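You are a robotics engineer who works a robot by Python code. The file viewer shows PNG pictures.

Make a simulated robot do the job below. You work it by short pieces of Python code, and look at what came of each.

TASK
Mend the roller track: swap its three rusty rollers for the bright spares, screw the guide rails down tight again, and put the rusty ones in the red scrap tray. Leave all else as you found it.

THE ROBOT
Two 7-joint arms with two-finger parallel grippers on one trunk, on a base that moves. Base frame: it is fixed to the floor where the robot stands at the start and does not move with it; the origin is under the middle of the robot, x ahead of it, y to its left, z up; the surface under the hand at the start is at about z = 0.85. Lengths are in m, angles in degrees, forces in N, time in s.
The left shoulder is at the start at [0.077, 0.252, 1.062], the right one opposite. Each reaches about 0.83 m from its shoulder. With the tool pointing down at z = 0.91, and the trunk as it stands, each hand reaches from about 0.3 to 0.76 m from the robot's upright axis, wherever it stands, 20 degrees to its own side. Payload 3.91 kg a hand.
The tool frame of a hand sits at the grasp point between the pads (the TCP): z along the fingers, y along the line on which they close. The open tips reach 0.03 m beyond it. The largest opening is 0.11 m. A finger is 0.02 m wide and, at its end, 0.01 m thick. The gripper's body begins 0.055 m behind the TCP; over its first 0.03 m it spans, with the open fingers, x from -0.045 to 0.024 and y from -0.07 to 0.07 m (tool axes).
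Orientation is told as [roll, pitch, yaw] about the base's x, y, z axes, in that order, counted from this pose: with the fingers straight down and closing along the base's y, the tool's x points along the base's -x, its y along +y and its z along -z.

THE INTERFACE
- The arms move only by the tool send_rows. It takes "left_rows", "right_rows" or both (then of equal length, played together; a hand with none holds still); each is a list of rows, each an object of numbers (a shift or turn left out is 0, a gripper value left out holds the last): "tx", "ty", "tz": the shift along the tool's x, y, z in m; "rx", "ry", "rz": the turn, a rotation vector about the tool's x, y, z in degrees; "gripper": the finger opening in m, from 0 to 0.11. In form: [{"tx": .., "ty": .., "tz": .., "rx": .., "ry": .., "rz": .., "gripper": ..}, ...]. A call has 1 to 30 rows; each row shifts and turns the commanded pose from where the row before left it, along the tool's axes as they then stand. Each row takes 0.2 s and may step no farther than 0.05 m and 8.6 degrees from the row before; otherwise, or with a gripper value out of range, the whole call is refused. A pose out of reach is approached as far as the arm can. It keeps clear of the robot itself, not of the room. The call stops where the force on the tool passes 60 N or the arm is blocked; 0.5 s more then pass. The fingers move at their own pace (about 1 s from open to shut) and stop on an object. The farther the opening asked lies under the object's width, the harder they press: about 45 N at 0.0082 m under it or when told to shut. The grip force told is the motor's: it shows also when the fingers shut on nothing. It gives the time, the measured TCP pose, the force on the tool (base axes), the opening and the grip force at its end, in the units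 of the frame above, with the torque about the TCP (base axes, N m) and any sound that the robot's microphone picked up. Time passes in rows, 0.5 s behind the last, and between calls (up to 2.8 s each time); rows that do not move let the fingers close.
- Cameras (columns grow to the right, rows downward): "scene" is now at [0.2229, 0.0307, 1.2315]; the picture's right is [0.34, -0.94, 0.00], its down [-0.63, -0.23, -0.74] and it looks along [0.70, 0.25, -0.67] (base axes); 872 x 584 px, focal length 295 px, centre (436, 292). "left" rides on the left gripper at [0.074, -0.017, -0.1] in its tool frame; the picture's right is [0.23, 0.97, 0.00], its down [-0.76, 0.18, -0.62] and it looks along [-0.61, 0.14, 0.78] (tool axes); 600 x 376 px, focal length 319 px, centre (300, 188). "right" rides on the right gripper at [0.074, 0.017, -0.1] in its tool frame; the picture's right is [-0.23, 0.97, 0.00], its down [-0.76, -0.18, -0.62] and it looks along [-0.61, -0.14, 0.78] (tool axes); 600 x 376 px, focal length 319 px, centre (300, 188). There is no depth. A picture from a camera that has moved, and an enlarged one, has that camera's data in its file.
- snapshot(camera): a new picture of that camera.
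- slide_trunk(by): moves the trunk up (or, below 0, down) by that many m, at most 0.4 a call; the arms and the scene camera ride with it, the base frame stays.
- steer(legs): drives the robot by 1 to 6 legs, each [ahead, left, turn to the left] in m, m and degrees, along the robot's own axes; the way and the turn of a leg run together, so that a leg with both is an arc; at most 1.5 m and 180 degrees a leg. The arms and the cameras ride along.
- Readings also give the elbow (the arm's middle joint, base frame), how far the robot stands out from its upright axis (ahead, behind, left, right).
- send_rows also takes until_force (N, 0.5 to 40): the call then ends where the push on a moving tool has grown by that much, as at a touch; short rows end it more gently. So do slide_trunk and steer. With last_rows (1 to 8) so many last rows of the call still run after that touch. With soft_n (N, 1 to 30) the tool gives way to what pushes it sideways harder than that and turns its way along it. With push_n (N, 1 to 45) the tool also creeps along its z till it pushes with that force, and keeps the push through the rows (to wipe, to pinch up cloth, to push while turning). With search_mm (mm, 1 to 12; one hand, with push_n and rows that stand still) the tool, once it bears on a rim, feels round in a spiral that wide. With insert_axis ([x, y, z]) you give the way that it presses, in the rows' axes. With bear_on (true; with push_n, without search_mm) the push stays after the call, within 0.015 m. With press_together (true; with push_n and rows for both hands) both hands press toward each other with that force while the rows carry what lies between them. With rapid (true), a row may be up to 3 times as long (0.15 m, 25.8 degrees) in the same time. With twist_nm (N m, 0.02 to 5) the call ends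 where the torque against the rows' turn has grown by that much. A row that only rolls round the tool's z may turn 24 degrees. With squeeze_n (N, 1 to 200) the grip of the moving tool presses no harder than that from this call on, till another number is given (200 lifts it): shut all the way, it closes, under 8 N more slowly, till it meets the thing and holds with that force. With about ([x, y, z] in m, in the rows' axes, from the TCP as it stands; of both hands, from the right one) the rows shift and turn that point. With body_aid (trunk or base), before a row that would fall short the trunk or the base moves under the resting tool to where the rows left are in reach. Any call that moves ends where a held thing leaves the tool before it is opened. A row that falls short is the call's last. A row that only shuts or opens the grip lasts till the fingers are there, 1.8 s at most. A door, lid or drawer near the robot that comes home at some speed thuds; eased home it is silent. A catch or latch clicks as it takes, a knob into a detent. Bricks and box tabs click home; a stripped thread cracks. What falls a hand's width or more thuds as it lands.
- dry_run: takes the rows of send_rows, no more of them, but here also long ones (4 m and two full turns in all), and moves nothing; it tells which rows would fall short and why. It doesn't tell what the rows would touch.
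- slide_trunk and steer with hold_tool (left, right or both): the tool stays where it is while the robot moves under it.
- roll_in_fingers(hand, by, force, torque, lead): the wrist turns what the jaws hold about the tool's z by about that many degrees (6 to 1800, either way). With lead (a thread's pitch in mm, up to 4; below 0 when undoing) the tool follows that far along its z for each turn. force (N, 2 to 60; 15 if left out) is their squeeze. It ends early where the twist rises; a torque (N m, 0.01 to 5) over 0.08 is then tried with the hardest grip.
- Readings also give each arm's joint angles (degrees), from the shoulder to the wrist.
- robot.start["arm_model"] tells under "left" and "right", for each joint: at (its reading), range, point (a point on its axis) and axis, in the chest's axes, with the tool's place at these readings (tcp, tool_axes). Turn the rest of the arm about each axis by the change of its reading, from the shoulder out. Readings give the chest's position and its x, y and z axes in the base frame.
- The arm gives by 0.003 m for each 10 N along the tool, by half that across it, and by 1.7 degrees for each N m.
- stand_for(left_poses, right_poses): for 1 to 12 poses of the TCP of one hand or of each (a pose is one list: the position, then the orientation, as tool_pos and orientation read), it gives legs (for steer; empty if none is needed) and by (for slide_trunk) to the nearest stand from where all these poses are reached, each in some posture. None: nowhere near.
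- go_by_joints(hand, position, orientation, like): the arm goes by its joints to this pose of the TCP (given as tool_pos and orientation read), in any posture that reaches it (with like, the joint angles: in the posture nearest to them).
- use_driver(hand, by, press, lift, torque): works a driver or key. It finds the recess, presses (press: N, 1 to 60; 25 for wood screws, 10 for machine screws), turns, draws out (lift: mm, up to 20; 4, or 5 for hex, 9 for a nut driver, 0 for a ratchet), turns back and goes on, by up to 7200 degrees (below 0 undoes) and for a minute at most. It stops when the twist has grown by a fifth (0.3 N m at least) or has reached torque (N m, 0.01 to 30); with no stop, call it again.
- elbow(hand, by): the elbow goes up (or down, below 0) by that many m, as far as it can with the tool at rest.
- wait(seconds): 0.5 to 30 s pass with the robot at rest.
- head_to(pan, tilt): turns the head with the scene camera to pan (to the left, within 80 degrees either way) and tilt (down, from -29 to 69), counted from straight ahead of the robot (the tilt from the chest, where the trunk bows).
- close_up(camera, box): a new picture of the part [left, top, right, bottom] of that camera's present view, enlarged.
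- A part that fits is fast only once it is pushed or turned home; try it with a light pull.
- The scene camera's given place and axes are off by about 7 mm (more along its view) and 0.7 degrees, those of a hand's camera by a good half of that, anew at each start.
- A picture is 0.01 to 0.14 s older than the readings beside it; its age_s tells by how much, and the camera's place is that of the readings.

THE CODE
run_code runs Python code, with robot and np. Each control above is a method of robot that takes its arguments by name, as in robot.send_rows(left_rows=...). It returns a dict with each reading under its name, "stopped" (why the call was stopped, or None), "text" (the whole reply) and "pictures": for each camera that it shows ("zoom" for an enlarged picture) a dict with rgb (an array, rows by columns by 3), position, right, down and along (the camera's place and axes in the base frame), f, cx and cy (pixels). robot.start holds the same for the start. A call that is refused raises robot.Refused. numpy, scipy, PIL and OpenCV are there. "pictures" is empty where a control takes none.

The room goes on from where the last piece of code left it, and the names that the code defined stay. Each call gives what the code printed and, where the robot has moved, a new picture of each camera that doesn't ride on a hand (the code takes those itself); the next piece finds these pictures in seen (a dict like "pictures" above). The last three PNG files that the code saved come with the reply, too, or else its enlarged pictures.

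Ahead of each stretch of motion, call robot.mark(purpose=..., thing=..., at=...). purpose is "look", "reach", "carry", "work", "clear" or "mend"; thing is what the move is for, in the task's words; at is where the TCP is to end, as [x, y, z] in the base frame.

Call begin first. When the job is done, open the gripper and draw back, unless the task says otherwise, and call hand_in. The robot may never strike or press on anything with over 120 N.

Request:
begin()

```text
The code runs in /workdir/runs/start0.
clock: 0.0
left_tool_pos: [0.3093, 0.4072, 1.118]
left_orientation: [-0.1, 0.0, 0.1]
left_ft_force: [0.6, 0.3, -0.3]
left_moment: [0.03, 0.04, -0.01]
left_width: 0.11
left_finger_force: 0.1
left_joint angles: [54.0, 119.3, 9.0, 120.2, 130.8, -101.3, 31.0]
left_elbow: [0.0416, 0.5395, 1.2304]
right_tool_pos: [0.3596, 0.0673, 1.1131]
right_orientation: [0.0, 0.0, 0.1]
right_ft_force: [0.3, -1.0, -0.1]
right_moment: [0.01, -0.01, 0.02]
right_width: 0.1101
right_finger_force: 0.0
right_joint angles: [137.8, -3.3, -62.4, 91.6, -72.1, 115.2, -77.3]
right_elbow: [0.3928, -0.2062, 1.1621]
trunk travel left (down, up): [-0.325, 0.189]
robot x, y, heading: [0.0007, -0.0043, 0.0]
stands out: [0.457, 0.311, 0.62, 0.314]
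chest position: [0.061, 0.0003, 1.0727]
chest axes: [[0.8457, 0.0, -0.5337], [0.0, 1.0, 0.0], [0.5337, 0.0, 0.8457]]
head pan, tilt: [20.0, 42.1]
at 0 s; pictures: scene
```

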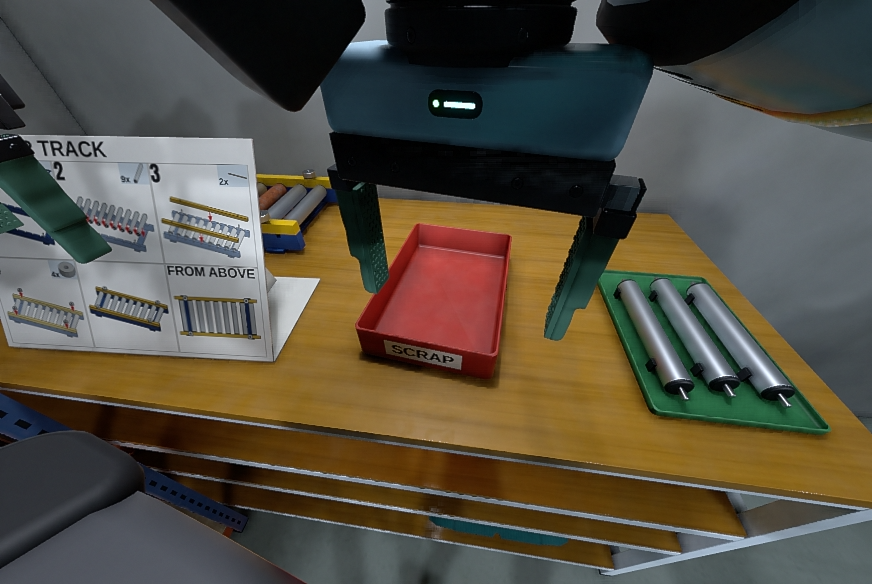

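```python
from PIL import Image
import json
print(robot.start.keys())
print({k:v for k,v in robot.start.items() if k not in('pictures','text')})
def save(p,name):
    Image.fromarray(p['rgb']).save(name)
def camd(p): return {k:(np.round(v,4).tolist() if k!='rgb' else v.shape) for k,v in p.items()}
pl=robot.snapshot(camera='left')['pictures']['left']; save(pl,'l.png')
pr=robot.snapshot(camera='right')['pictures']['right']; save(pr,'r.png')
z=robot.close_up(camera='scene',box=[0,120,340,370])['pictures']['zoom']; save(z,'z.png')
print(camd(pl),camd(pr),camd(z))
```

```text
dict_keys(['stopped', 'text', 'clock', 'left_tool_pos', 'left_orientation', 'left_ft_force', 'left_moment', 'left_width', 'left_finger_force', 'left_joint angles', 'left_elbow', 'right_tool_pos', 'right_orientation', 'right_ft_force', 'right_moment', 'right_width', 'right_finger_force', 'right_joint angles', 'right_elbow', 'trunk travel left (down, up)', 'robot x, y, heading', 'stands out', 'chest position', 'chest axes', 'head pan, tilt', 'pictures', 'arm_model'])
{'stopped': None, 'clock': 0.0, 'left_tool_pos': [0.3093, 0.4072, 1.118], 'left_orientation': [-0.1, 0.0, 0.1], 'left_ft_force': [0.6, 0.3, -0.3], 'left_moment': [0.03, 0.04, -0.01], 'left_width': 0.11, 'left_finger_force': 0.1, 'left_joint angles': [54.0, 119.3, 9.0, 120.2, 130.8, -101.3, 31.0], 'left_elbow': [0.0416, 0.5395, 1.2304], 'right_tool_pos': [0.3596, 0.0673, 1.1131], 'right_orientation': [0.0, 0.0, 0.1], 'right_ft_force': [0.3, -1.0, -0.1], 'right_moment': [0.01, -0.01, 0.02], 'right_width': 0.1101, 'right_finger_force': 0.0, 'right_joint angles': [137.8, -3.3, -62.4, 91.6, -72.1, 115.2, -77.3], 'right_elbow': [0.3928, -0.2062, 1.1621], 'trunk travel left (down, up)': [-0.325, 0.189], 'robot x, y, heading': [0.0007, -0.0043, 0.0],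 'stands out': [0.457, 0.311, 0.62, 0.314], 'chest position': [0.061, 0.0003, 1.0727], 'chest axes': [[0.8457, 0.0, -0.5337], [0.0, 1.0, 0.0], [0.5337, 0.0, 0.8457]], 'head pan, tilt': [20.0, 42.1], 'arm_model': {'left': {'at': [54.0, 119.31, 8.99, 120.15, 130.75, -101.34, 31.02], 'range': [[-66.0, 170.0], [-23.0, 147.0], [-147.0, 147.0], [2.0, 144.0], [-164.0, 164.0], [-115.0, 115.0], [-172.0, 172.0]], 'point': [[0.02, 0.182, 0.0], [0.02, 0.252, 0.0], [-0.0195, 0.3391, 0.0287], [-0.0977, 0.5399, 0.1221], [-0.0413, 0.5118, 0.2034], [0.0852, 0.4065, 0.332], [0.1146, 0.4065, 0.2855]], 'axis': [[0.0, -1.0, 0.0], [0.5878, 0.0, 0.809], [0.396, -0.872, -0.2877], [0.7887, 0.4834, -0.3798], [-0.6055, 0.5042, -0.6158], [-0.4344, -0.8577, -0.2751], [-0.5347, -0.0002, 0.8451]], 'slides': [False, False, False, False, False, False, False], 'tcp': [0.1867, 0.4065, 0.1714], 'tool_axes': [[-0.8451, -0.0014, -0.5347], [-0.0013, 1.0, -0.0006], [0.5347, 0.0002, -0.8451]]}, 'right': {'at': [137.76, -3.3, -62.4, 91.61, -72.07, 115.16, -77.25], 'range': [[-66.0, 170.0], [-23.0, 147.0], [-147.0, 147.0], [2.0, 144.0], [-164.0, 164.0], [-115.0, 115.0], [-172.0, 172.0]], 'point': [[0.02, -0.182, 0.0], [0.02, -0.252, 0.0], [0.087, -0.2463, 0.0738], [0.232, -0.2063, 0.2542], [0.2129, -0.1171, 0.3014], [0.1302, 0.0673, 0.3543], [0.1596, 0.0673, 0.3078]], 'axis': [[0.0, -1.0, 0.0], [0.7404, 0.0, -0.6722], [0.6711, 0.0575, 0.7391], [-0.6382, -0.4625, 0.6154], [-0.3959, 0.8828, 0.2528], [-0.8247, -0.2207, -0.5208], [0.534, 0.0, -0.8455]], 'slides': [False, False, False, False, False, False, False], 'tcp': [0.2317, 0.0673, 0.1936], 'tool_axes': [[-0.8455, -0.0001, -0.534], [-0.0001, 1.0, 0.0], [0.534, 0.0, -0.8455]]}}}
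{'position': [0.2355, 0.3888, 1.2183], 'right': [-0.229, 0.9734, -0.001], 'down': [0.76, 0.1795, 0.6246], 'along': [0.6081, 0.1423, -0.781], 'f': 319.1, 'cx': 300.0, 'cy': 188.0, 'age_s': 0.103, 'rgb': (376, 600, 3)} {'position': [0.2854, 0.0848, 1.2123], 'right': [0.227, 0.9739, 0.0001], 'down': [0.762, -0.1776, 0.6228], 'along': [0.6065, -0.1414, -0.7824], 'f': 319.1, 'cx': 300.0, 'cy': 188.0, 'age_s': 0.082, 'rgb': (376, 600, 3)} {'position': [0.2229, 0.0307, 1.2315], 'right': [0.3427, -0.9394, 0.0], 'down': [-0.6303, -0.23, -0.7415], 'along': [0.6966, 0.2542, -0.6709], 'f': 688.5, 'cx': 1018.5, 'cy': 401.8, 'age_s': 0.086, 'rgb': (584, 872, 3)}
at 0 s; pictures: l.png, r.png, z.png
```

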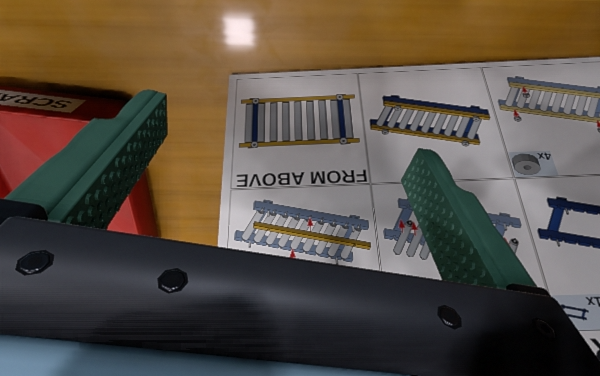

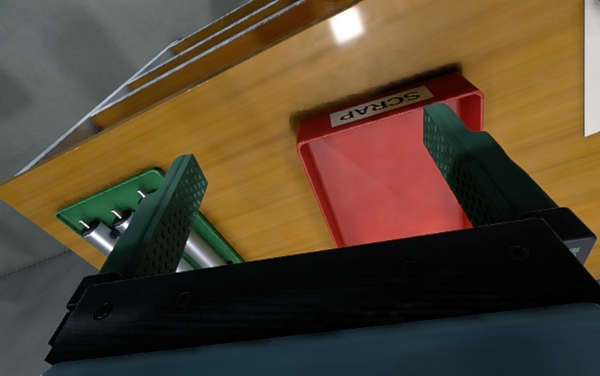

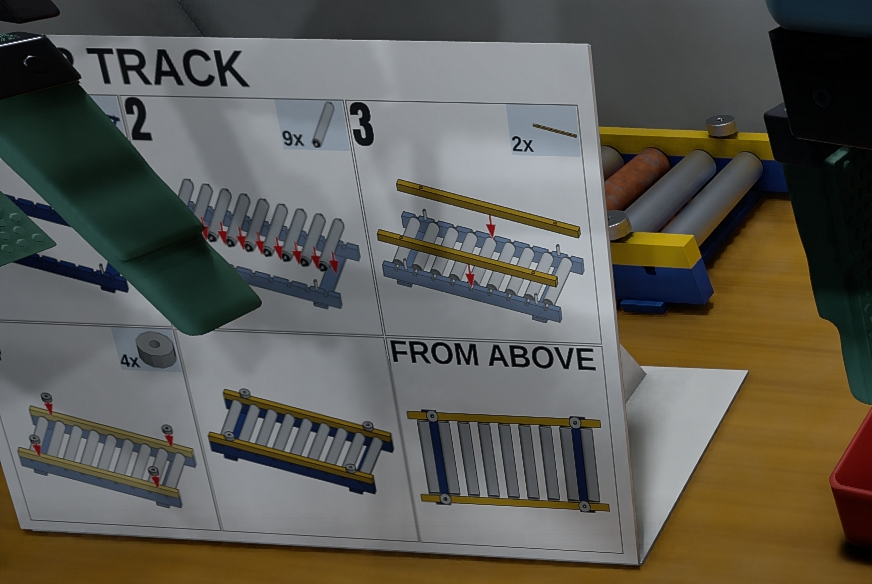

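```python
robot.mark(purpose="look",thing="roller track",at=[0.3093,0.4072,1.118])
r=robot.head_to(pan=50,tilt=35)
print(r['text'])
```

```text
clock: 1.3
left_tool_pos: [0.3093, 0.4072, 1.118]
left_orientation: [-0.1, 0.0, 0.1]
left_ft_force: [-0.5, 0.0, -0.3]
left_moment: [0.02, 0.0, -0.03]
left_width: 0.11
left_finger_force: 0.0
left_joint angles: [54.0, 119.3, 9.0, 120.2, 130.8, -101.3, 31.0]
left_elbow: [0.0416, 0.5395, 1.2304]
right_tool_pos: [0.3596, 0.0673, 1.1131]
right_orientation: [0.0, 0.0, 0.1]
right_ft_force: [0.2, 0.3, 0.7]
right_moment: [0.05, 0.0, 0.02]
right_width: 0.1101
right_finger_force: 0.1
right_joint angles: [137.8, -3.3, -62.4, 91.6, -72.1, 115.2, -77.3]
right_elbow: [0.3928, -0.2062, 1.1621]
trunk travel left (down, up): [-0.325, 0.189]
robot x, y, heading: [0.0007, -0.0043, 0.0]
stands out: [0.457, 0.311, 0.62, 0.314]
chest position: [0.061, 0.0003, 1.0727]
chest axes: [[0.8457, 0.0, -0.5336], [0.0, 1.0, 0.0], [0.5336, 0.0, 0.8457]]
head pan, tilt: [44.9, 36.2]
cut short: leg 1
at 1 s; pictures: scene
```

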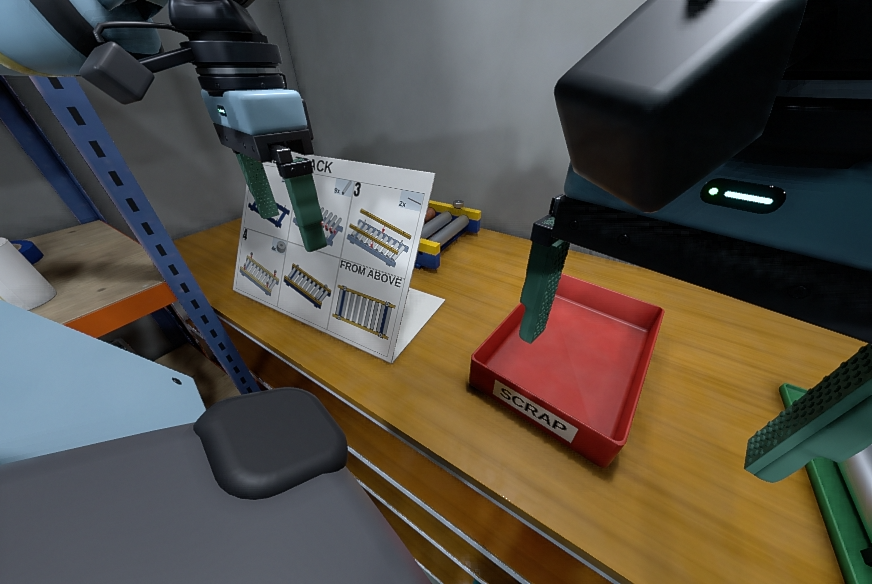

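```python
def ray(p,u,v):
    d=np.array(p['along'])+np.array(p['right'])*(u-p['cx'])/p['f']+np.array(p['down'])*(v-p['cy'])/p['f']
    return np.array(p['position']),d/np.linalg.norm(d)
def onz(p,u,v,z=0.85):
    o,d=ray(p,u,v); return o+d*(z-o[2])/d[2]
def proj(p,X):
    d=np.array(X)-np.array(p['position']); a=d@np.array(p['along'])
    return np.array([p['cx']+p['f']*(d@np.array(p['right']))/a,p['cy']+p['f']*(d@np.array(p['down']))/a])
def tri(obs):
    A=np.zeros((3,3));b=np.zeros(3)
    for p,u,v in obs:
        o,d=ray(p,u,v);M=np.eye(3)-np.outer(d,d);A+=M;b+=M@o
    X=np.linalg.solve(A,b)
    return X,[np.round(proj(p,X)-[u,v],1).tolist() for p,u,v in obs]
np.set_printoptions(precision=4,suppress=True)
s0=robot.start['pictures']['scene']; s1=seen['scene']
print(camd(s1))
for n,(u,v) in dict(front1=(0,388),front2=(436,450),front3=(860,508),backR=(668,214),back2=(385,199),rightedge=(872,435),signFR=(274,361),signFL=(9,346),signBR=(320,279),trayFL=(360,358),trayFR=(494,378),greenFL=(652,415),greenFR=(830,433),greenBL=(600,273),greenBR=(704,280),trackR=(303,250),trackBR=(337,205)).items():
    print(n,onz(s0,u,v))
for n,(u,v) in dict(front1=(215,312),front2=(635,580),signFR=(391,362),signFL=(233,290),signBR=(445,299),backL=(172,240),back=(245,217),back2=(540,240),trackR=(437,268),trackBR=(478,232)).items():
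    print(n,onz(s1,u,v))
print(tri([(s0,274,361),(s1,391,362),]))
print(tri([(s0,274,361),(pl,229,74),]))
print(tri([(s0,494,378),(pr,297,117),]))
z=robot.close_up(camera='scene',box=[200,130,500,370])['pictures']['zoom']
z=robot.close_up(camera='scene',box=[0,0,400,420])['pictures']['zoom']
```

```text
{'position': [0.2053, 0.0664, 1.241], 'right': [0.7061, -0.7081, 0.0], 'down': [-0.418, -0.4169, -0.8071], 'along': [0.5715, 0.5699, -0.5903], 'f': 294.7, 'cx': 436.0, 'cy': 292.0, 'age_s': 0.08, 'rgb': (584, 872, 3)}
front1 [0.2163 0.6867 0.85  ]
front2 [0.351  0.0774 0.85  ]
front3 [ 0.4515 -0.367   0.85  ]
backR [ 1.1337 -0.3105  0.85  ]
back2 [0.9531 0.458  0.85  ]
rightedge [ 0.5552 -0.4309  0.85  ]
signFR [0.3858 0.3545 0.85  ]
signFL [0.2629 0.7746 0.85  ]
signBR [0.5753 0.4098 0.85  ]
trayFL [0.4358 0.2335 0.85  ]
trayFR [0.4723 0.0316 0.85  ]
greenFL [ 0.4893 -0.1757  0.85  ]
greenFR [ 0.5403 -0.3828  0.85  ]
greenBL [ 0.7911 -0.1247  0.85  ]
greenBR [ 0.8385 -0.321   0.85  ]
trackR [0.6493 0.5105 0.85  ]
trackBR [0.8707 0.5689 0.85  ]
front1 [0.2136 0.7166 0.85  ]
front2 [ 0.3867 -0.0231  0.85  ]
signFR [0.3875 0.3559 0.85  ]
signFL [0.2641 0.7754 0.85  ]
signBR [0.5794 0.4118 0.85  ]
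backL [0.2164 1.1819 0.85  ]
back [0.429  1.2193 0.85  ]
back2 [0.9861 0.41   0.85  ]
trackR [0.6584 0.5147 0.85  ]
trackBR [0.9004 0.5748 0.85  ]
(array([0.3874, 0.3565, 0.8484]), [[0.1, -0.6], [-0.2, 0.5]])
(array([0.3752, 0.3399, 0.866 ]), [[-1.4, 2.2], [-0.6, 3.2]])
(array([0.45  , 0.0377, 0.8751]), [[-5.4, 2.3], [-4.4, 5.3]])
at 1 s; pictures: 007_zoom.png, 008_zoom.png
```

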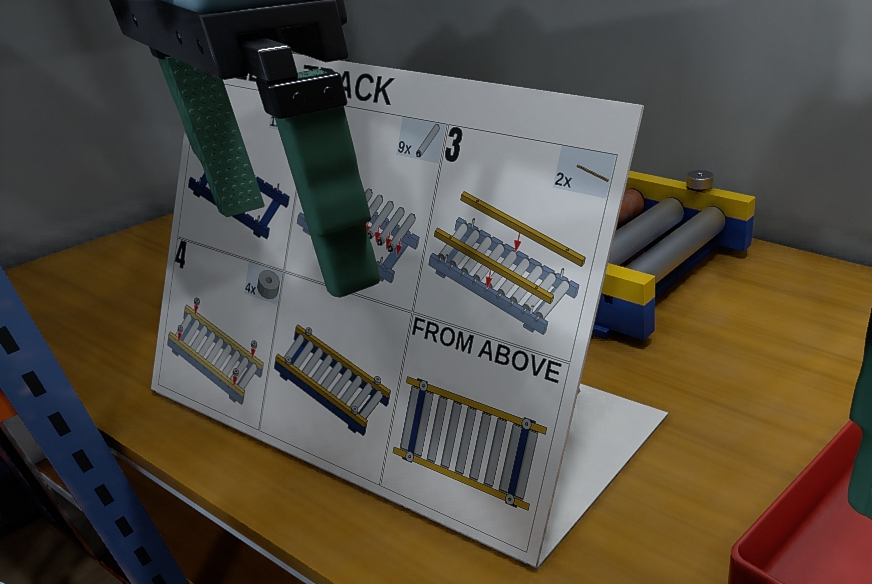

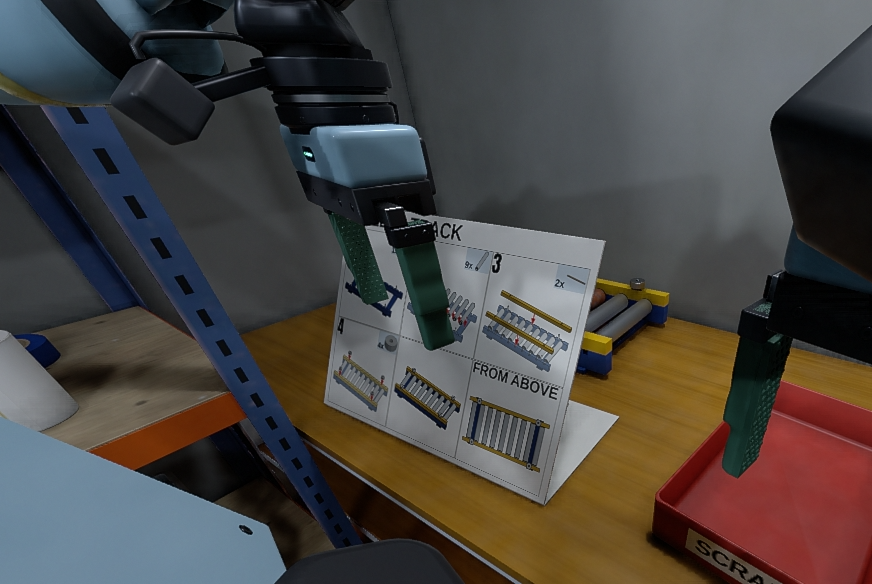

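```python
print(tri([(s0,252,139),(s1,435,173),]))
print('post',tri([(s0,0,410),(s1,215,345),]))
th=np.radians(12.6); nB=np.array([np.cos(th),np.sin(th),0]); lB=np.array([-np.sin(th),np.cos(th),0])
def uv(p): return np.array([p@nB,p@lB,p[2]])
def xy(u,v,z): return u*nB+v*lB+np.array([0,0,z])
# nut far right
print('nutFR',tri([(s0,309,174),(s1,458,203)]))
for zz in (0.9,0.92,0.93):
    print(zz,uv(onz(s0,309,174,zz)),uv(onz(s1,458,203,zz)),uv(onz(s0,265,216,zz)))
for poses in ([[*xy(0.96,0.42,0.92),0,0,12.6]],[[*xy(0.96,0.42,0.92),0,0,12.6],[*xy(0.96,0.8,0.92),0,0,12.6],[*xy(0.75,0.42,0.92),0,0,12.6],[*xy(0.75,0.8,0.92),0,0,12.6]]):
    r=robot.stand_for(left_poses=poses); print(r['text'])
    r=robot.stand_for(right_poses=poses); print(r['text'])
```

```text
(array([0.52  , 0.3826, 1.1274]), [[-0.1, -0.7], [-0.2, 0.5]])
post (array([0.2002, 0.4283, 0.9826]), [[-9.4, 7.5], [5.8, -3.5]])
nutFR (array([0.8671, 0.6339, 0.9331]), [[-0.1, -0.8], [-0.2, 0.7]])
0.9 [1.0626 0.4761 0.9   ] [1.0735 0.4763 0.9   ] [0.799  0.4609 0.9   ]
0.92 [1.012  0.4463 0.92  ] [1.0231 0.4496 0.92  ] [0.7643 0.4319 0.92  ]
0.93 [0.9867 0.4314 0.93  ] [0.9979 0.4362 0.93  ] [0.747  0.4175 0.93  ]
legs: None
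by: None
legs: None
by: None
legs: None
by: None
legs: None
by: None
at 1 s; pictures: scene
```

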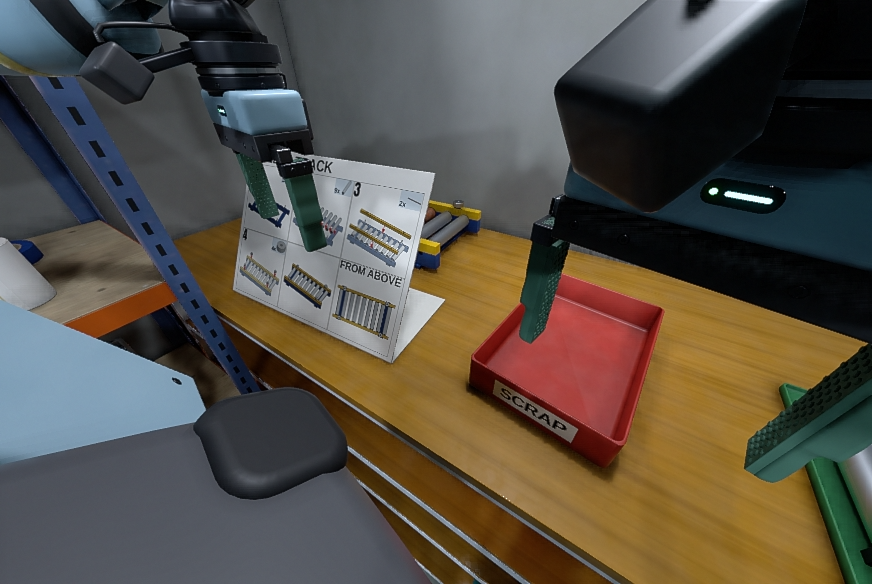

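```python
import time
t=time.time()
for u in (0.7,0.76,0.82,0.88,0.94,0.985):
  for v in (0.43,0.75):
    for pitch in (0,-30):
      r=robot.stand_for(left_poses=[[*xy(u,v,0.93),0,pitch,12.6]]); print(u,v,pitch,r['text'].replace('\n',' '))
print(time.time()-t)
```

```text
0.7 0.43 0 legs: [[0.0, 0.15, 0.0], [0.0, 0.0, -15.0]] by: 0.0
0.7 0.43 -30 legs: [] by: 0.0
0.7 0.75 0 legs: [[0.0, 0.3, 0.0], [0.0, 0.0, -15.0]] by: 0.0
0.7 0.75 -30 legs: [[0.0, 0.3, 0.0]] by: 0.0
0.76 0.43 0 legs: [[0.0, 0.3, 0.0], [0.0, 0.0, -15.0]] by: 0.0
0.76 0.43 -30 legs: [[0.0, 0.15, 0.0]] by: 0.0
0.76 0.75 0 legs: [[0.0, 0.3, 0.0], [0.0, 0.0, -15.0]] by: 0.0
0.76 0.75 -30 legs: [[0.0, 0.3, 0.0]] by: 0.0
0.82 0.43 0 legs: [[0.0, 0.3, 0.0], [0.0, 0.0, -30.0]] by: 0.0
0.82 0.43 -30 legs: [[0.0, 0.15, 0.0], [0.0, 0.0, -15.0]] by: 0.0
0.82 0.75 0 legs: None by: None
0.82 0.75 -30 legs: [[0.0, 0.3, 0.0], [0.0, 0.0, -15.0]] by: 0.0
0.88 0.43 0 legs: [[0.0, 0.3, 0.0], [0.0, 0.0, -30.0]] by: 0.0
0.88 0.43 -30 legs: [[0.0, 0.225, 0.0], [0.0, 0.0, -30.0]] by: 0.0
0.88 0.75 0 legs: None by: None
0.88 0.75 -30 legs: [[0.0, 0.3, 0.0], [0.0, 0.0, -15.0]] by: 0.0
0.94 0.43 0 legs: None by: None
0.94 0.43 -30 legs: [[0.0, 0.3, 0.0], [0.0, 0.0, -30.0]] by: 0.0
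0.94 0.75 0 legs: None by: None
0.94 0.75 -30 legs: None by: None
0.985 0.43 0 legs: None by: None
0.985 0.43 -30 legs: [[0.0, 0.3, 0.0], [0.0, 0.0, -30.0]] by: 0.0
0.985 0.75 0 legs: None by: None
0.985 0.75 -30 legs: None by: None
8.36841368675232
at 1 s; pictures: scene
```

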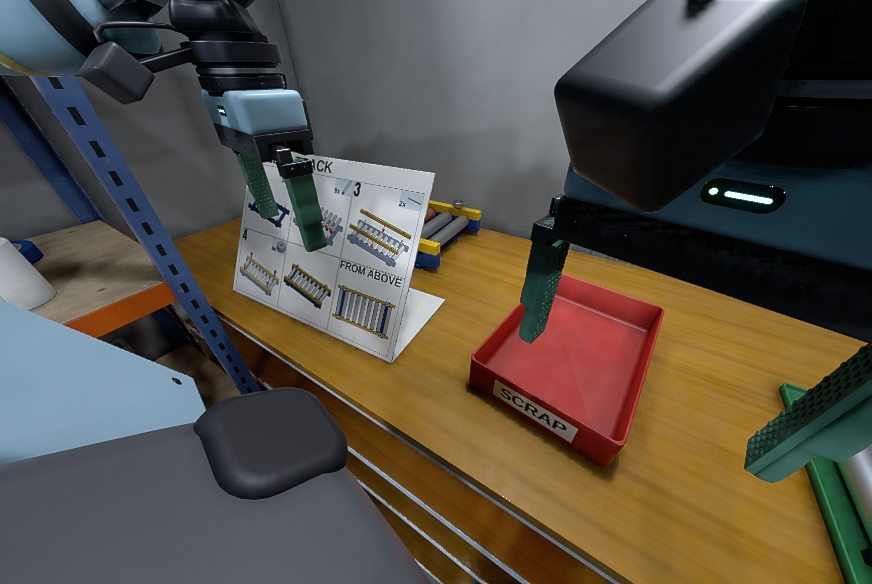

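```python
print(uv(onz(pr,0,277,0)),uv(onz(pr,62,252,0)))
print(uv(onz(s0,872,420,0)),uv(onz(s0,850,413,0)))
im=Image.fromarray(s0['rgb']).crop((672,300,872,500)).resize((800,800),Image.BICUBIC); im.save('a.png')
z=robot.close_up(camera='right',box=[0,100,300,376])['pictures']['zoom']; save(z,'b.png')
z=robot.close_up(camera='scene',box=[380,170,520,290])['pictures']['zoom']; save(z,'c.png'); zc=z
```

```text
[ 0.9933 -2.393   0.    ] [ 0.9953 -1.8422  0.    ]
[ 1.0154 -1.7656  0.    ] [ 1.0374 -1.7011  0.    ]
at 1 s; pictures: a.png, b.png, c.png
```

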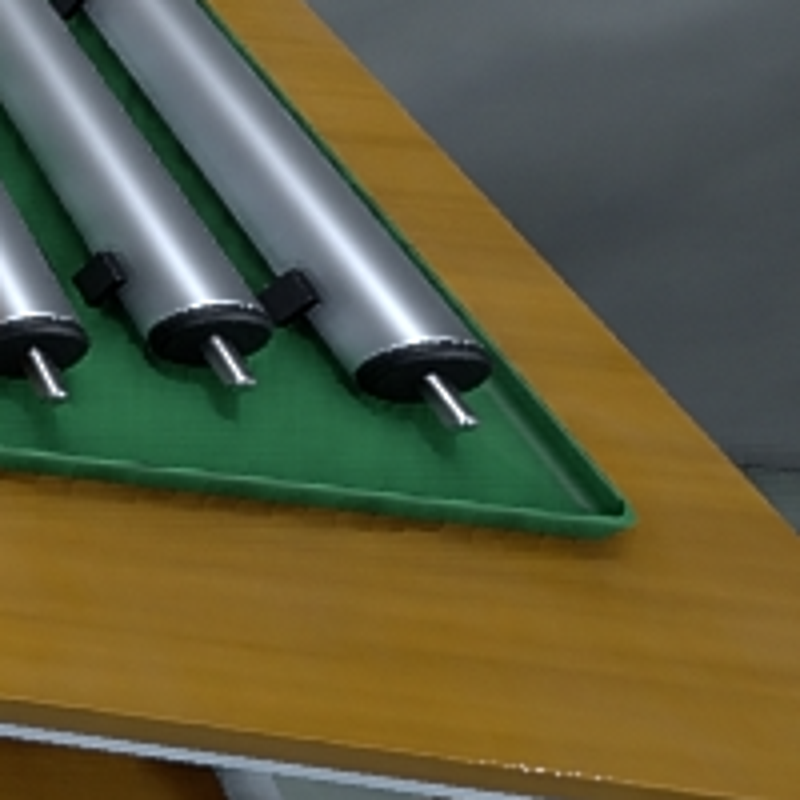

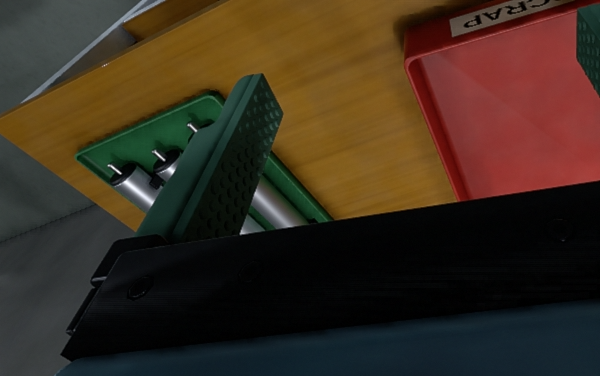

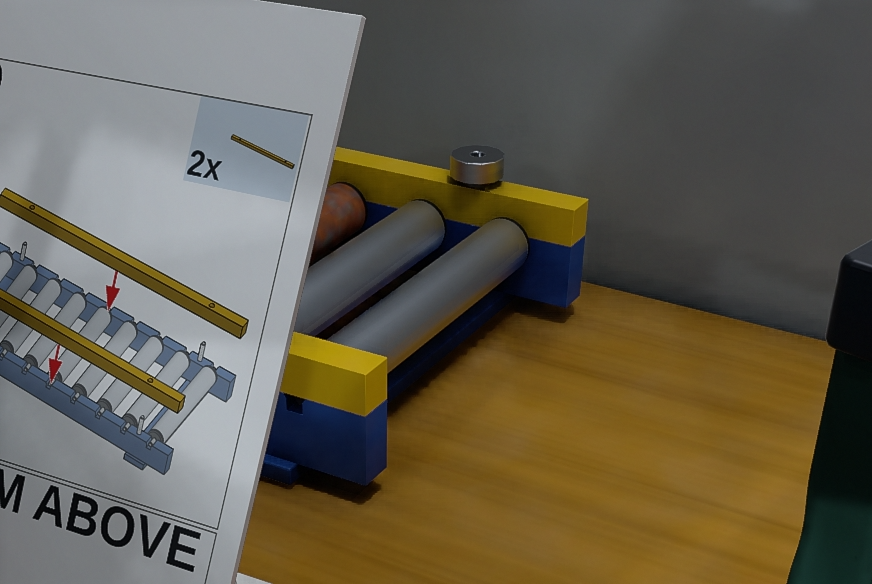

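```python
robot.mark(purpose="look",thing="roller track",at=[0.3093,0.4072,1.30])
r=robot.slide_trunk(by=0.18)
print(r['text'])
pl2=robot.snapshot(camera='left')['pictures']['left']; save(pl2,'l.png')
pr2=robot.snapshot(camera='right')['pictures']['right']; save(pr2,'r.png')
```

```text
clock: 4.1
left_tool_pos: [0.3104, 0.4073, 1.2962]
left_orientation: [-0.1, 0.1, 0.1]
left_ft_force: [-0.5, 0.6, 0.0]
left_moment: [-0.01, -0.04, 0.02]
left_width: 0.11
left_finger_force: 0.0
left_joint angles: [14.0, 124.4, 15.7, 111.6, 129.3, -93.9, 26.6]
left_elbow: [0.0224, 0.5229, 1.4443]
right_tool_pos: [0.3611, 0.0663, 1.2906]
right_orientation: [0.0, 0.1, 0.2]
right_ft_force: [0.4, -0.4, -0.2]
right_moment: [0.0, -0.02, 0.03]
right_width: 0.1101
right_finger_force: 0.1
right_joint angles: [116.3, -1.9, -68.3, 81.2, -75.6, 112.7, -90.9]
right_elbow: [0.3239, -0.214, 1.3545]
trunk travel left (down, up): [-0.505, 0.009]
robot x, y, heading: [0.0008, -0.0043, 0.0]
stands out: [0.417, 0.28, 0.602, 0.313]
chest position: [-0.0062, 0.0002, 1.2536]
chest axes: [[0.9855, -0.0001, -0.1695], [0.0001, 1.0, -0.0002], [0.1695, 0.0001, 0.9855]]
head pan, tilt: [44.9, 36.2]
at 4 s; pictures: scene, l.png, r.png
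```

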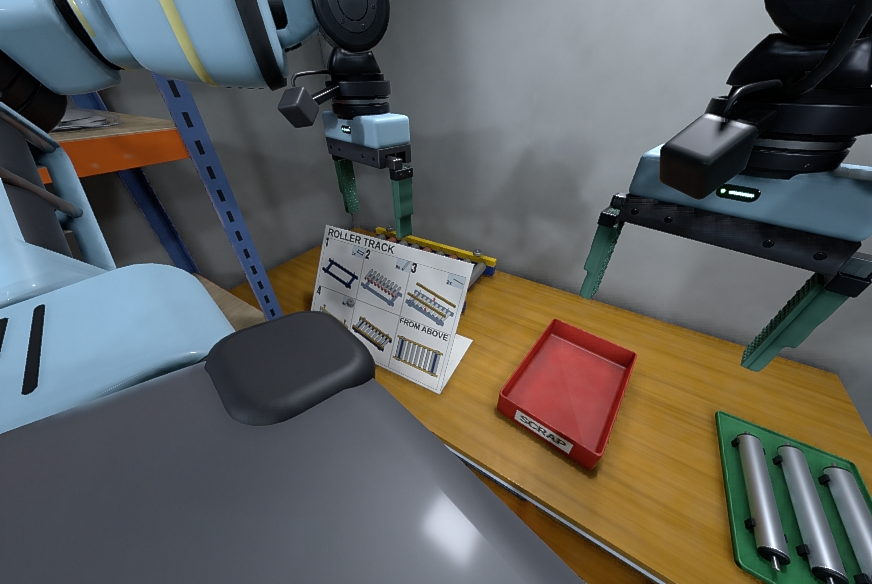

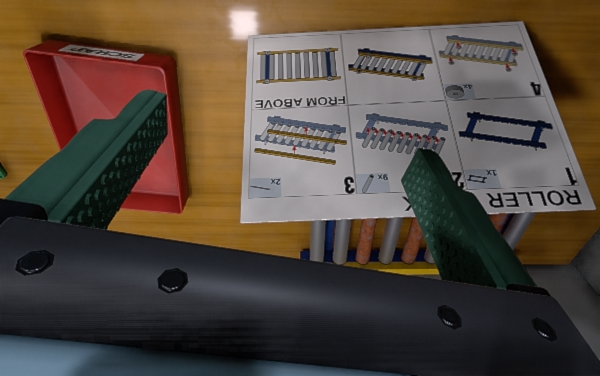

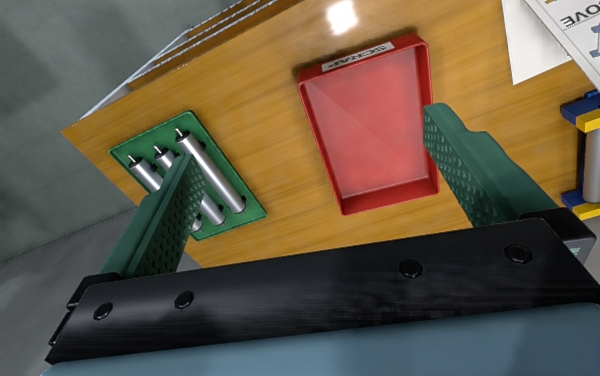

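```python
s2=seen['scene']; print(camd(s2))
z2=robot.close_up(camera='scene',box=[290,200,520,400])['pictures']['zoom']; save(z2,'a.png')
zl2=robot.close_up(camera='left',box=[280,170,600,330])['pictures']['zoom']; save(zl2,'b.png')
zr2=robot.close_up(camera='right',box=[400,0,600,240])['pictures']['zoom']; save(zr2,'c.png')
```

```text
{'position': [0.0923, 0.0665, 1.4444], 'right': [0.706, -0.7082, -0.0003], 'down': [-0.4187, -0.417, -0.8067], 'along': [0.5712, 0.5696, -0.591], 'f': 294.7, 'cx': 436.0, 'cy': 292.0, 'age_s': 0.079, 'rgb': (584, 872, 3)}
at 4 s; pictures: a.png, b.png, c.png
```

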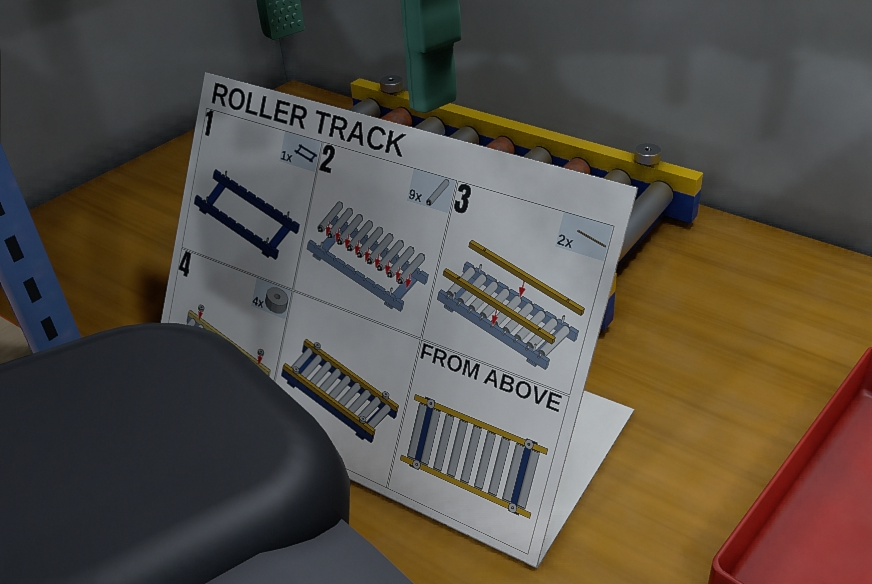

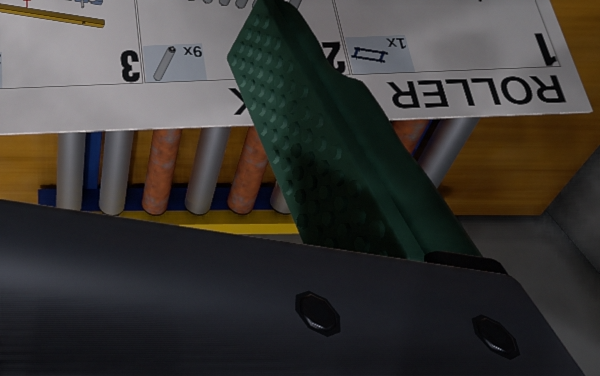

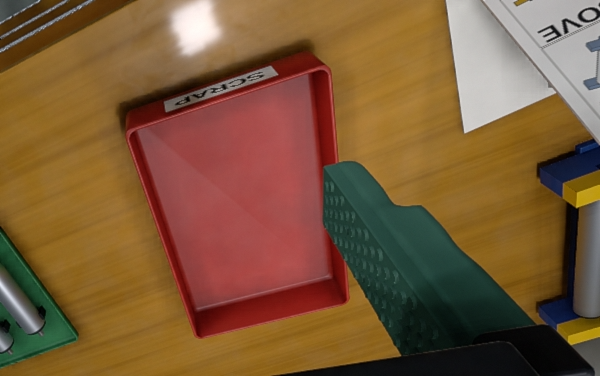

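```python
def show(n,res):
    X,e=res; print(n,X,'uv',uv(X),e)
show('nutFR',tri([(z2,648,149),(zc,477,153),(s0,309,172)]))
print('nutFL',uv(onz(z2,391,79,0.94)),uv(onz(z2,648,149,0.94)))
show('railFR top back corner',tri([(z2,702,171),(zc,588,198)]))
show('signTR',tri([(z2,636,186),(zc,363,16),(pl2,240,223),(s0,252,139)]))
show('signTL',tri([(z2,205,72),(pl2,596,210)]))
show('signFR',tri([(z2,537,568),(pl2,248,35),(s1,391,362),(s0,274,361)]))
show('signFL',tri([(pl2,523,21),(s1,233,290),(s0,9,346)]))
show('signBR',tri([(z2,634,409),(zr2,464,133),(s1,445,299),(s0,320,279)]))
print('bench corner BL',uv(onz(z2,290,80)),uv(onz(zl2,543,214)),'left edge',uv(onz(z2,35,207)),uv(onz(zl2,598,150)), 'back',uv(onz(z2,872,255)),uv(onz(zl2,450,215)),uv(onz(s2,838,372)))
print('front',uv(onz(s2,445,445)),uv(onz(s2,640,570)),uv(onz(pr2,62,130)),uv(onz(pr2,275,0)))
# post: vertical line; intersect the azimuths
def az(p,u,v):
    o,d=ray(p,u,v); return o[:2],d[:2]/np.linalg.norm(d[:2])
def inter(a,b):
    t=np.linalg.solve(np.array([a[1],-b[1]]).T,b[0]-a[0]); return a[0]+a[1]*t[0]
for (a,b) in (((s2,215,150),(s1,120,165)),((s2,190,155),(s1,95,170))):
    X=inter(az(*a),az(*b)); print('post',X,uv(np.array([*X,0])))
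show('trayFL',tri([(s2,499,393),(s1,471,358),(s0,357,325)]))
show('trayFR',tri([(s2,600,457),(s1,622,448),(s0,497,354)]))
show('trayBL',tri([(s2,555,319),(s0,417,224)]))
show('trayBR',tri([(s2,637,352),(s1,664,309),(s0,512,233)]))
```

```text
nutFR [0.8471 0.6138 0.9479] uv [0.9605 0.4142 0.9479] [[-0.7, 0.3], [1.3, 3.1], [-0.2, -0.9]]
nutFL [0.9683 0.8185 0.94  ] [0.9751 0.4195 0.94  ]
railFR top back corner [0.8754 0.5518 0.9313] uv [0.9747 0.3476 0.9313] [[-0.1, 0.1], [0.3, -0.2]]
signTR [0.5178 0.3813 1.1284] uv [0.5885 0.2591 1.1284] [[0.1, 5.6], [-2.9, 0.0], [-0.2, 2.8], [-0.9, -1.0]]
signTL [0.39   0.7512 1.1447] uv [0.5445 0.648  1.1447] [[0.9, -0.0], [0.7, -0.4]]
signFR [0.3764 0.3393 0.8707] uv [0.4413 0.249  0.8707] [[-0.6, 2.2], [-0.6, 2.4], [-0.2, 0.9], [-1.6, -0.2]]
signFL [0.2607 0.7365 0.8705] uv [0.4151 0.6619 0.8705] [[-0.1, 0.2], [0.1, 0.4], [-0.6, -0.4]]
signBR [0.5563 0.3879 0.8735] uv [0.6275 0.2572 0.8735] [[2.2, 4.5], [6.8, -1.3], [0.9, 0.8], [0.2, -1.0]]
bench corner BL [1.0293 1.0964 0.85  ] [1.0084 1.0654 0.85  ] left edge [0.5642 1.089  0.85  ] [0.8765 1.0666 0.85  ] back [1.0338 0.1444 0.85  ] [1.0117 0.9318 0.85  ] [ 1.0399 -0.5473  0.85  ]
front [0.3628 0.187  0.85  ] [ 0.3597 -0.1537  0.85  ] [ 0.365  -0.5126  0.85  ] [ 0.3514 -0.0472  0.85  ]
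post [0.2031 0.659 ] [0.342  0.5988 0.    ]
post [0.1756 0.7059] [0.3254 0.6506 0.    ]
trayFL [0.4517 0.2376 0.9056] uv [0.4926 0.1333 0.9056] [[-0.0, -0.0], [0.6, -0.9], [-0.3, 1.1]]
trayFR [0.4657 0.0355 0.9113] uv [ 0.4623 -0.0669  0.9113] [[0.9, 0.4], [0.1, -2.2], [-0.8, 1.7]]
trayBL [0.7389 0.2613 0.9178] uv [0.7781 0.0938 0.9178] [[-0.3, 0.1], [0.3, -0.3]]
trayBR [0.7718 0.0663 0.9139] uv [ 0.7677 -0.1037  0.9139] [[0.7, 0.3], [0.2, -1.5], [-0.6, 1.2]]
at 4 s; pictures: none, as the robot has not moved
```

```python
from PIL import ImageDraw
def crop(p,box,s,name,grid=20,gain=1.0):
    a=np.clip(p['rgb'].astype(float)*gain,0,255).astype(np.uint8)
    im=Image.fromarray(a).crop(box); im=im.resize((int(im.width*s),int(im.height*s)),Image.BICUBIC)
    d=ImageDraw.Draw(im)
    if grid:
        for x in range((box[0]//grid+1)*grid,box[2],grid):
            d.line([((x-box[0])*s,0),((x-box[0])*s,8)],fill=(255,255,0)); d.text(((x-box[0])*s+2,8),str(x),fill=(255,255,0))
        for y in range((box[1]//grid+1)*grid,box[3],grid):
            d.line([(0,(y-box[1])*s),(8,(y-box[1])*s)],fill=(255,255,0)); d.text((10,(y-box[1])*s-5),str(y),fill=(255,255,0))
    im.save(name)
crop(s1,(0,60,300,420),3,'a.png',gain=1.3)
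crop(s2,(0,60,300,360),3,'b.png',gain=1.3)
crop(s0,(0,370,300,570),3,'c.png',gain=1.5)
```

```text
at 4 s; pictures: a.png, b.png, c.png
```

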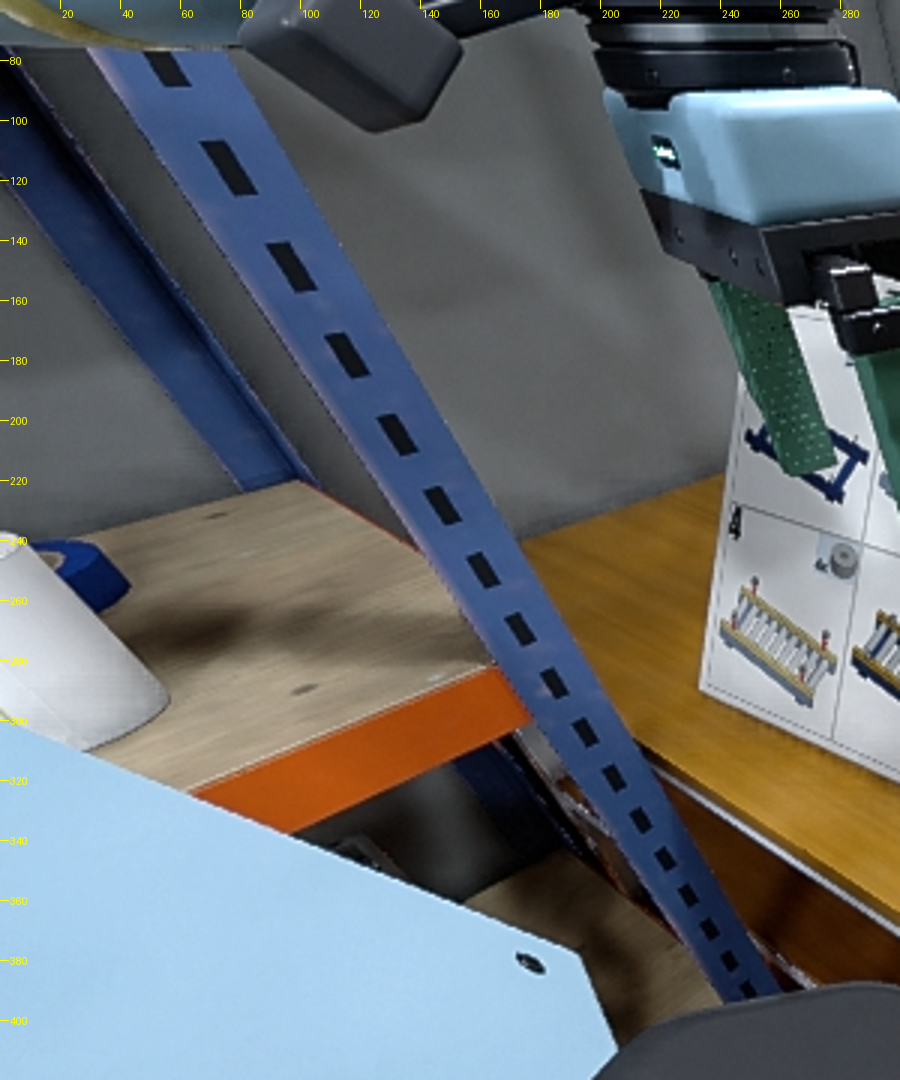

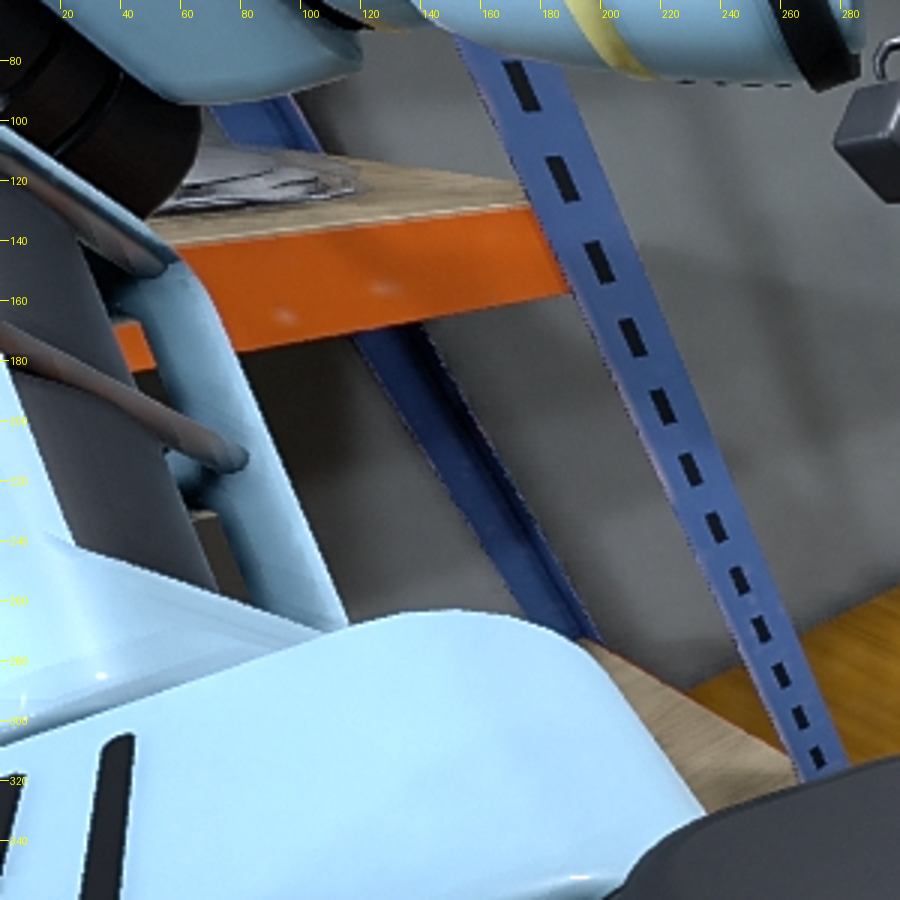

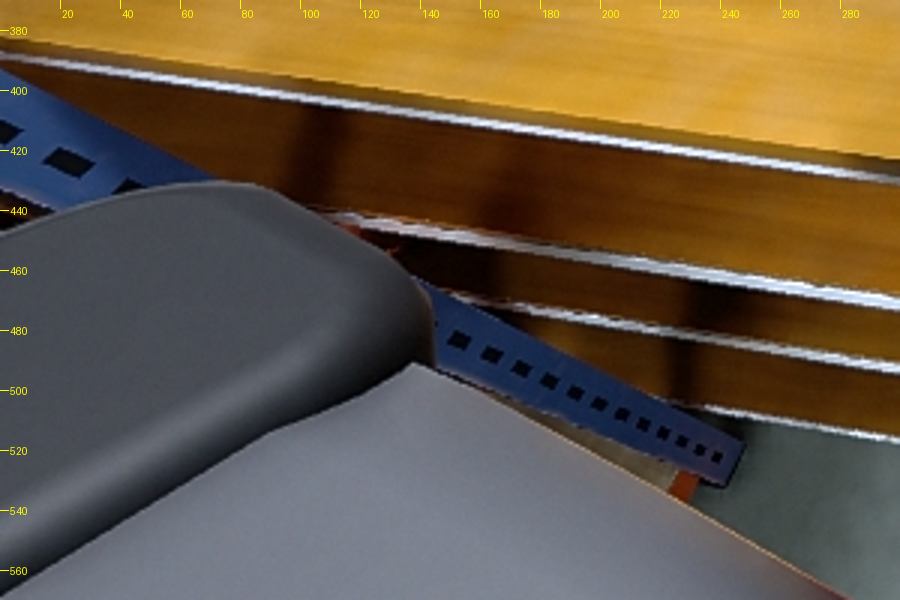

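```python
print('foot',uv(onz(s0,248,517,0)),uv(onz(s0,242,531,0)))
for (a,b) in (((s2,187,83),(s1,76,78)),((s2,282,315),(s1,212,306)),((s2,191,158),(s1,165,281))):
    X=inter(az(*a),az(*b)); print('post',X,uv(np.array([*X,0])))
for zz in (0.8,0.85,0.9): print(zz,uv(onz(s1,165,281,zz)),uv(onz(s1,63,323,zz)),uv(onz(s1,99,220,zz)))
from scipy.spatial.transform import Rotation as Rot
AM=robot.start['arm_model']
R0=np.array([[-1,0,0],[0,1,0],[0,0,-1.]])
def R_from_rpy(o): return Rot.from_euler('xyz',o,degrees=True).as_matrix()@R0
def rpy_from_R(R): return Rot.from_matrix(R@R0.T).as_euler('xyz',degrees=True)
def rotm(a,t):
    a=np.asarray(a,float);a=a/np.linalg.norm(a);K=np.array([[0,-a[2],a[1]],[a[2],0,-a[0]],[-a[1],a[0],0]])
    return np.eye(3)+np.sin(t)*K+(1-np.cos(t))*K@K
def fk_chest(h,q):
    m=AM[h];R=np.eye(3);t=np.zeros(3);pts=[];axs=[]
    for i in range(7):
        p=np.array(m['point'][i]);a=np.array(m['axis'][i])
        pts.append(R@p+t);axs.append(R@a)
        Ri=rotm(a,np.radians(q[i]-m['at'][i]))
        t=R@(p-Ri@p)+t;R=R@Ri
    return R@np.array(m['tcp'])+t,R@np.array(m['tool_axes']).T,np.array(pts),np.array(axs)
def fk(h,q,cp,cR):
    p,R,pts,axs=fk_chest(h,q)
    return cp+cR@p,cR@R,cp+pts@cR.T,axs@cR.T
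def chest(r): return np.array(r['chest position']),np.array(r['chest axes']).T
last=r
for h in('left','right'):
    p,R,pts,axs=fk(h,r[h+'_joint angles'],*chest(r)); print(p,r[h+'_tool_pos'],rpy_from_R(R),r[h+'_elbow']);print(pts)
p,R,pts,axs=fk_chest('left',[0]*7);print(p,R,pts,axs)
```

```text
foot [ 0.3683  0.6406 -0.    ] [0.3312 0.6379 0.    ]
post [0.2098 0.6999] [0.3575 0.6373 0.    ]
post [0.2143 0.7188] [0.3659 0.6548 0.    ]
post [0.1737 0.6947] [0.3211 0.6401 0.    ]
0.8 [0.3794 0.9808 0.8   ] [0.1841 0.9788 0.8   ] [0.4309 1.6747 0.8   ]
0.85 [0.3608 0.8719 0.85  ] [0.1876 0.8701 0.85  ] [0.4064 1.4871 0.85  ]
0.9 [0.3421 0.7629 0.9   ] [0.1911 0.7614 0.9   ] [0.3819 1.2995 0.9   ]
[0.311  0.4067 1.2956] [0.3104, 0.4073, 1.2962] [0.0429 0.1136 0.0516] [0.0224, 0.5229, 1.4443]
[[0.0135 0.1822 1.2502]
 [0.0135 0.2522 1.2502]
 [0.0094 0.3346 1.3063]
 [0.0279 0.5222 1.4464]
 [0.125  0.4997 1.4718]
 [0.3114 0.4066 1.4856]
 [0.3113 0.4066 1.4306]]
[0.3612 0.067  1.2904] [0.3611, 0.0663, 1.2906] [-0.0569  0.0683  0.0948] [0.3239, -0.214, 1.3545]
[[ 0.0135 -0.1818  1.2502]
 [ 0.0135 -0.2518  1.2503]
 [ 0.1091 -0.2485  1.2787]
 [ 0.3283 -0.2129  1.3553]
 [ 0.3586 -0.1255  1.4   ]
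 [ 0.3615  0.0672  1.4805]
 [ 0.3614  0.0672  1.4255]]
[ 0.0198  0.2519 -0.83  ] [[-1.0001 -0.0001 -0.0001]
 [-0.0001  1.     -0.0001]
 [ 0.0001 -0.0001 -1.    ]] [[ 0.02    0.182   0.    ]
 [ 0.02    0.252   0.    ]
 [ 0.02    0.2519 -0.0999]
 [ 0.05    0.252  -0.3328]
 [ 0.0199  0.252  -0.4312]
 [ 0.0199  0.252  -0.64  ]
 [ 0.0199  0.2519 -0.6951]] [[ 0.     -1.      0.    ]
 [ 1.      0.     -0.    ]
 [ 0.      0.0001  1.    ]
 [ 0.0001 -1.      0.0001]
 [ 0.      0.0001  1.    ]
 [ 0.0001 -1.      0.0001]
 [ 0.0001  0.0001  1.    ]]
at 4 s; pictures: none, as the robot has not moved
```

```python
def base(r): return np.array(r['robot x, y, heading'])
def leg_to(cur,u,v,hb):
    "one straight leg (no turn) from pose cur=(x,y,heading) to bench point u,v"
    d=xy(u,v,0)[:2]-cur[:2]; h=np.radians(cur[2])
    return [float(d@[np.cos(h),np.sin(h)]),float(d@[-np.sin(h),np.cos(h)]),0.0]
b=base(last); H=12.6-55
l2=leg_to(np.array([b[0],b[1],H]),0.04,0.15,0); print(l2)
robot.mark(purpose="reach",thing="instruction sign in front of the track",at=xy(0.555,0.13,1.296).tolist())
r=robot.steer(legs=[[0,0,H],l2]); last=r
print(r['text']); print(uv(np.array([*base(r)[:2],0])))
pl3=robot.snapshot(camera='left')['pictures']['left']; save(pl3,'l.png')
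pr3=robot.snapshot(camera='right')['pictures']['right']; save(pr3,'r.png')
```

```text
[-0.10342001372841765, 0.12143846327884093, 0.0]
clock: 8.2
left_tool_pos: [0.5099, 0.2474, 1.2974]
left_orientation: [0.0, -0.2, -42.5]
left_ft_force: [0.5, -0.3, -1.0]
left_moment: [-0.02, 0.0, 0.01]
left_width: 0.11
left_finger_force: 0.1
left_joint angles: [14.3, 124.3, 15.7, 111.6, 129.3, -94.0, 26.7]
left_elbow: [0.3801, 0.5253, 1.4476]
right_tool_pos: [0.316, -0.0351, 1.2924]
right_orientation: [0.0, 0.1, -42.6]
right_ft_force: [0.2, 0.2, 0.4]
right_moment: [-0.03, 0.01, 0.01]
right_width: 0.1101
right_finger_force: 0.1
right_joint angles: [116.4, -2.0, -68.2, 81.1, -75.5, 112.8, -90.8]
right_elbow: [0.1019, -0.219, 1.3553]
trunk travel left (down, up): [-0.504, 0.011]
robot x, y, heading: [0.0073, 0.1568, -42.7]
stands out: [0.415, 0.28, 0.603, 0.313]
chest position: [0.0011, 0.164, 1.2546]
chest axes: [[0.7248, -0.6682, -0.1678], [0.6777, 0.7353, -0.0005], [0.1237, -0.1134, 0.9858]]
head pan, tilt: [44.9, 36.2]
[0.0413 0.1514 0.    ]
at 8 s; pictures: scene, l.png, r.png
```

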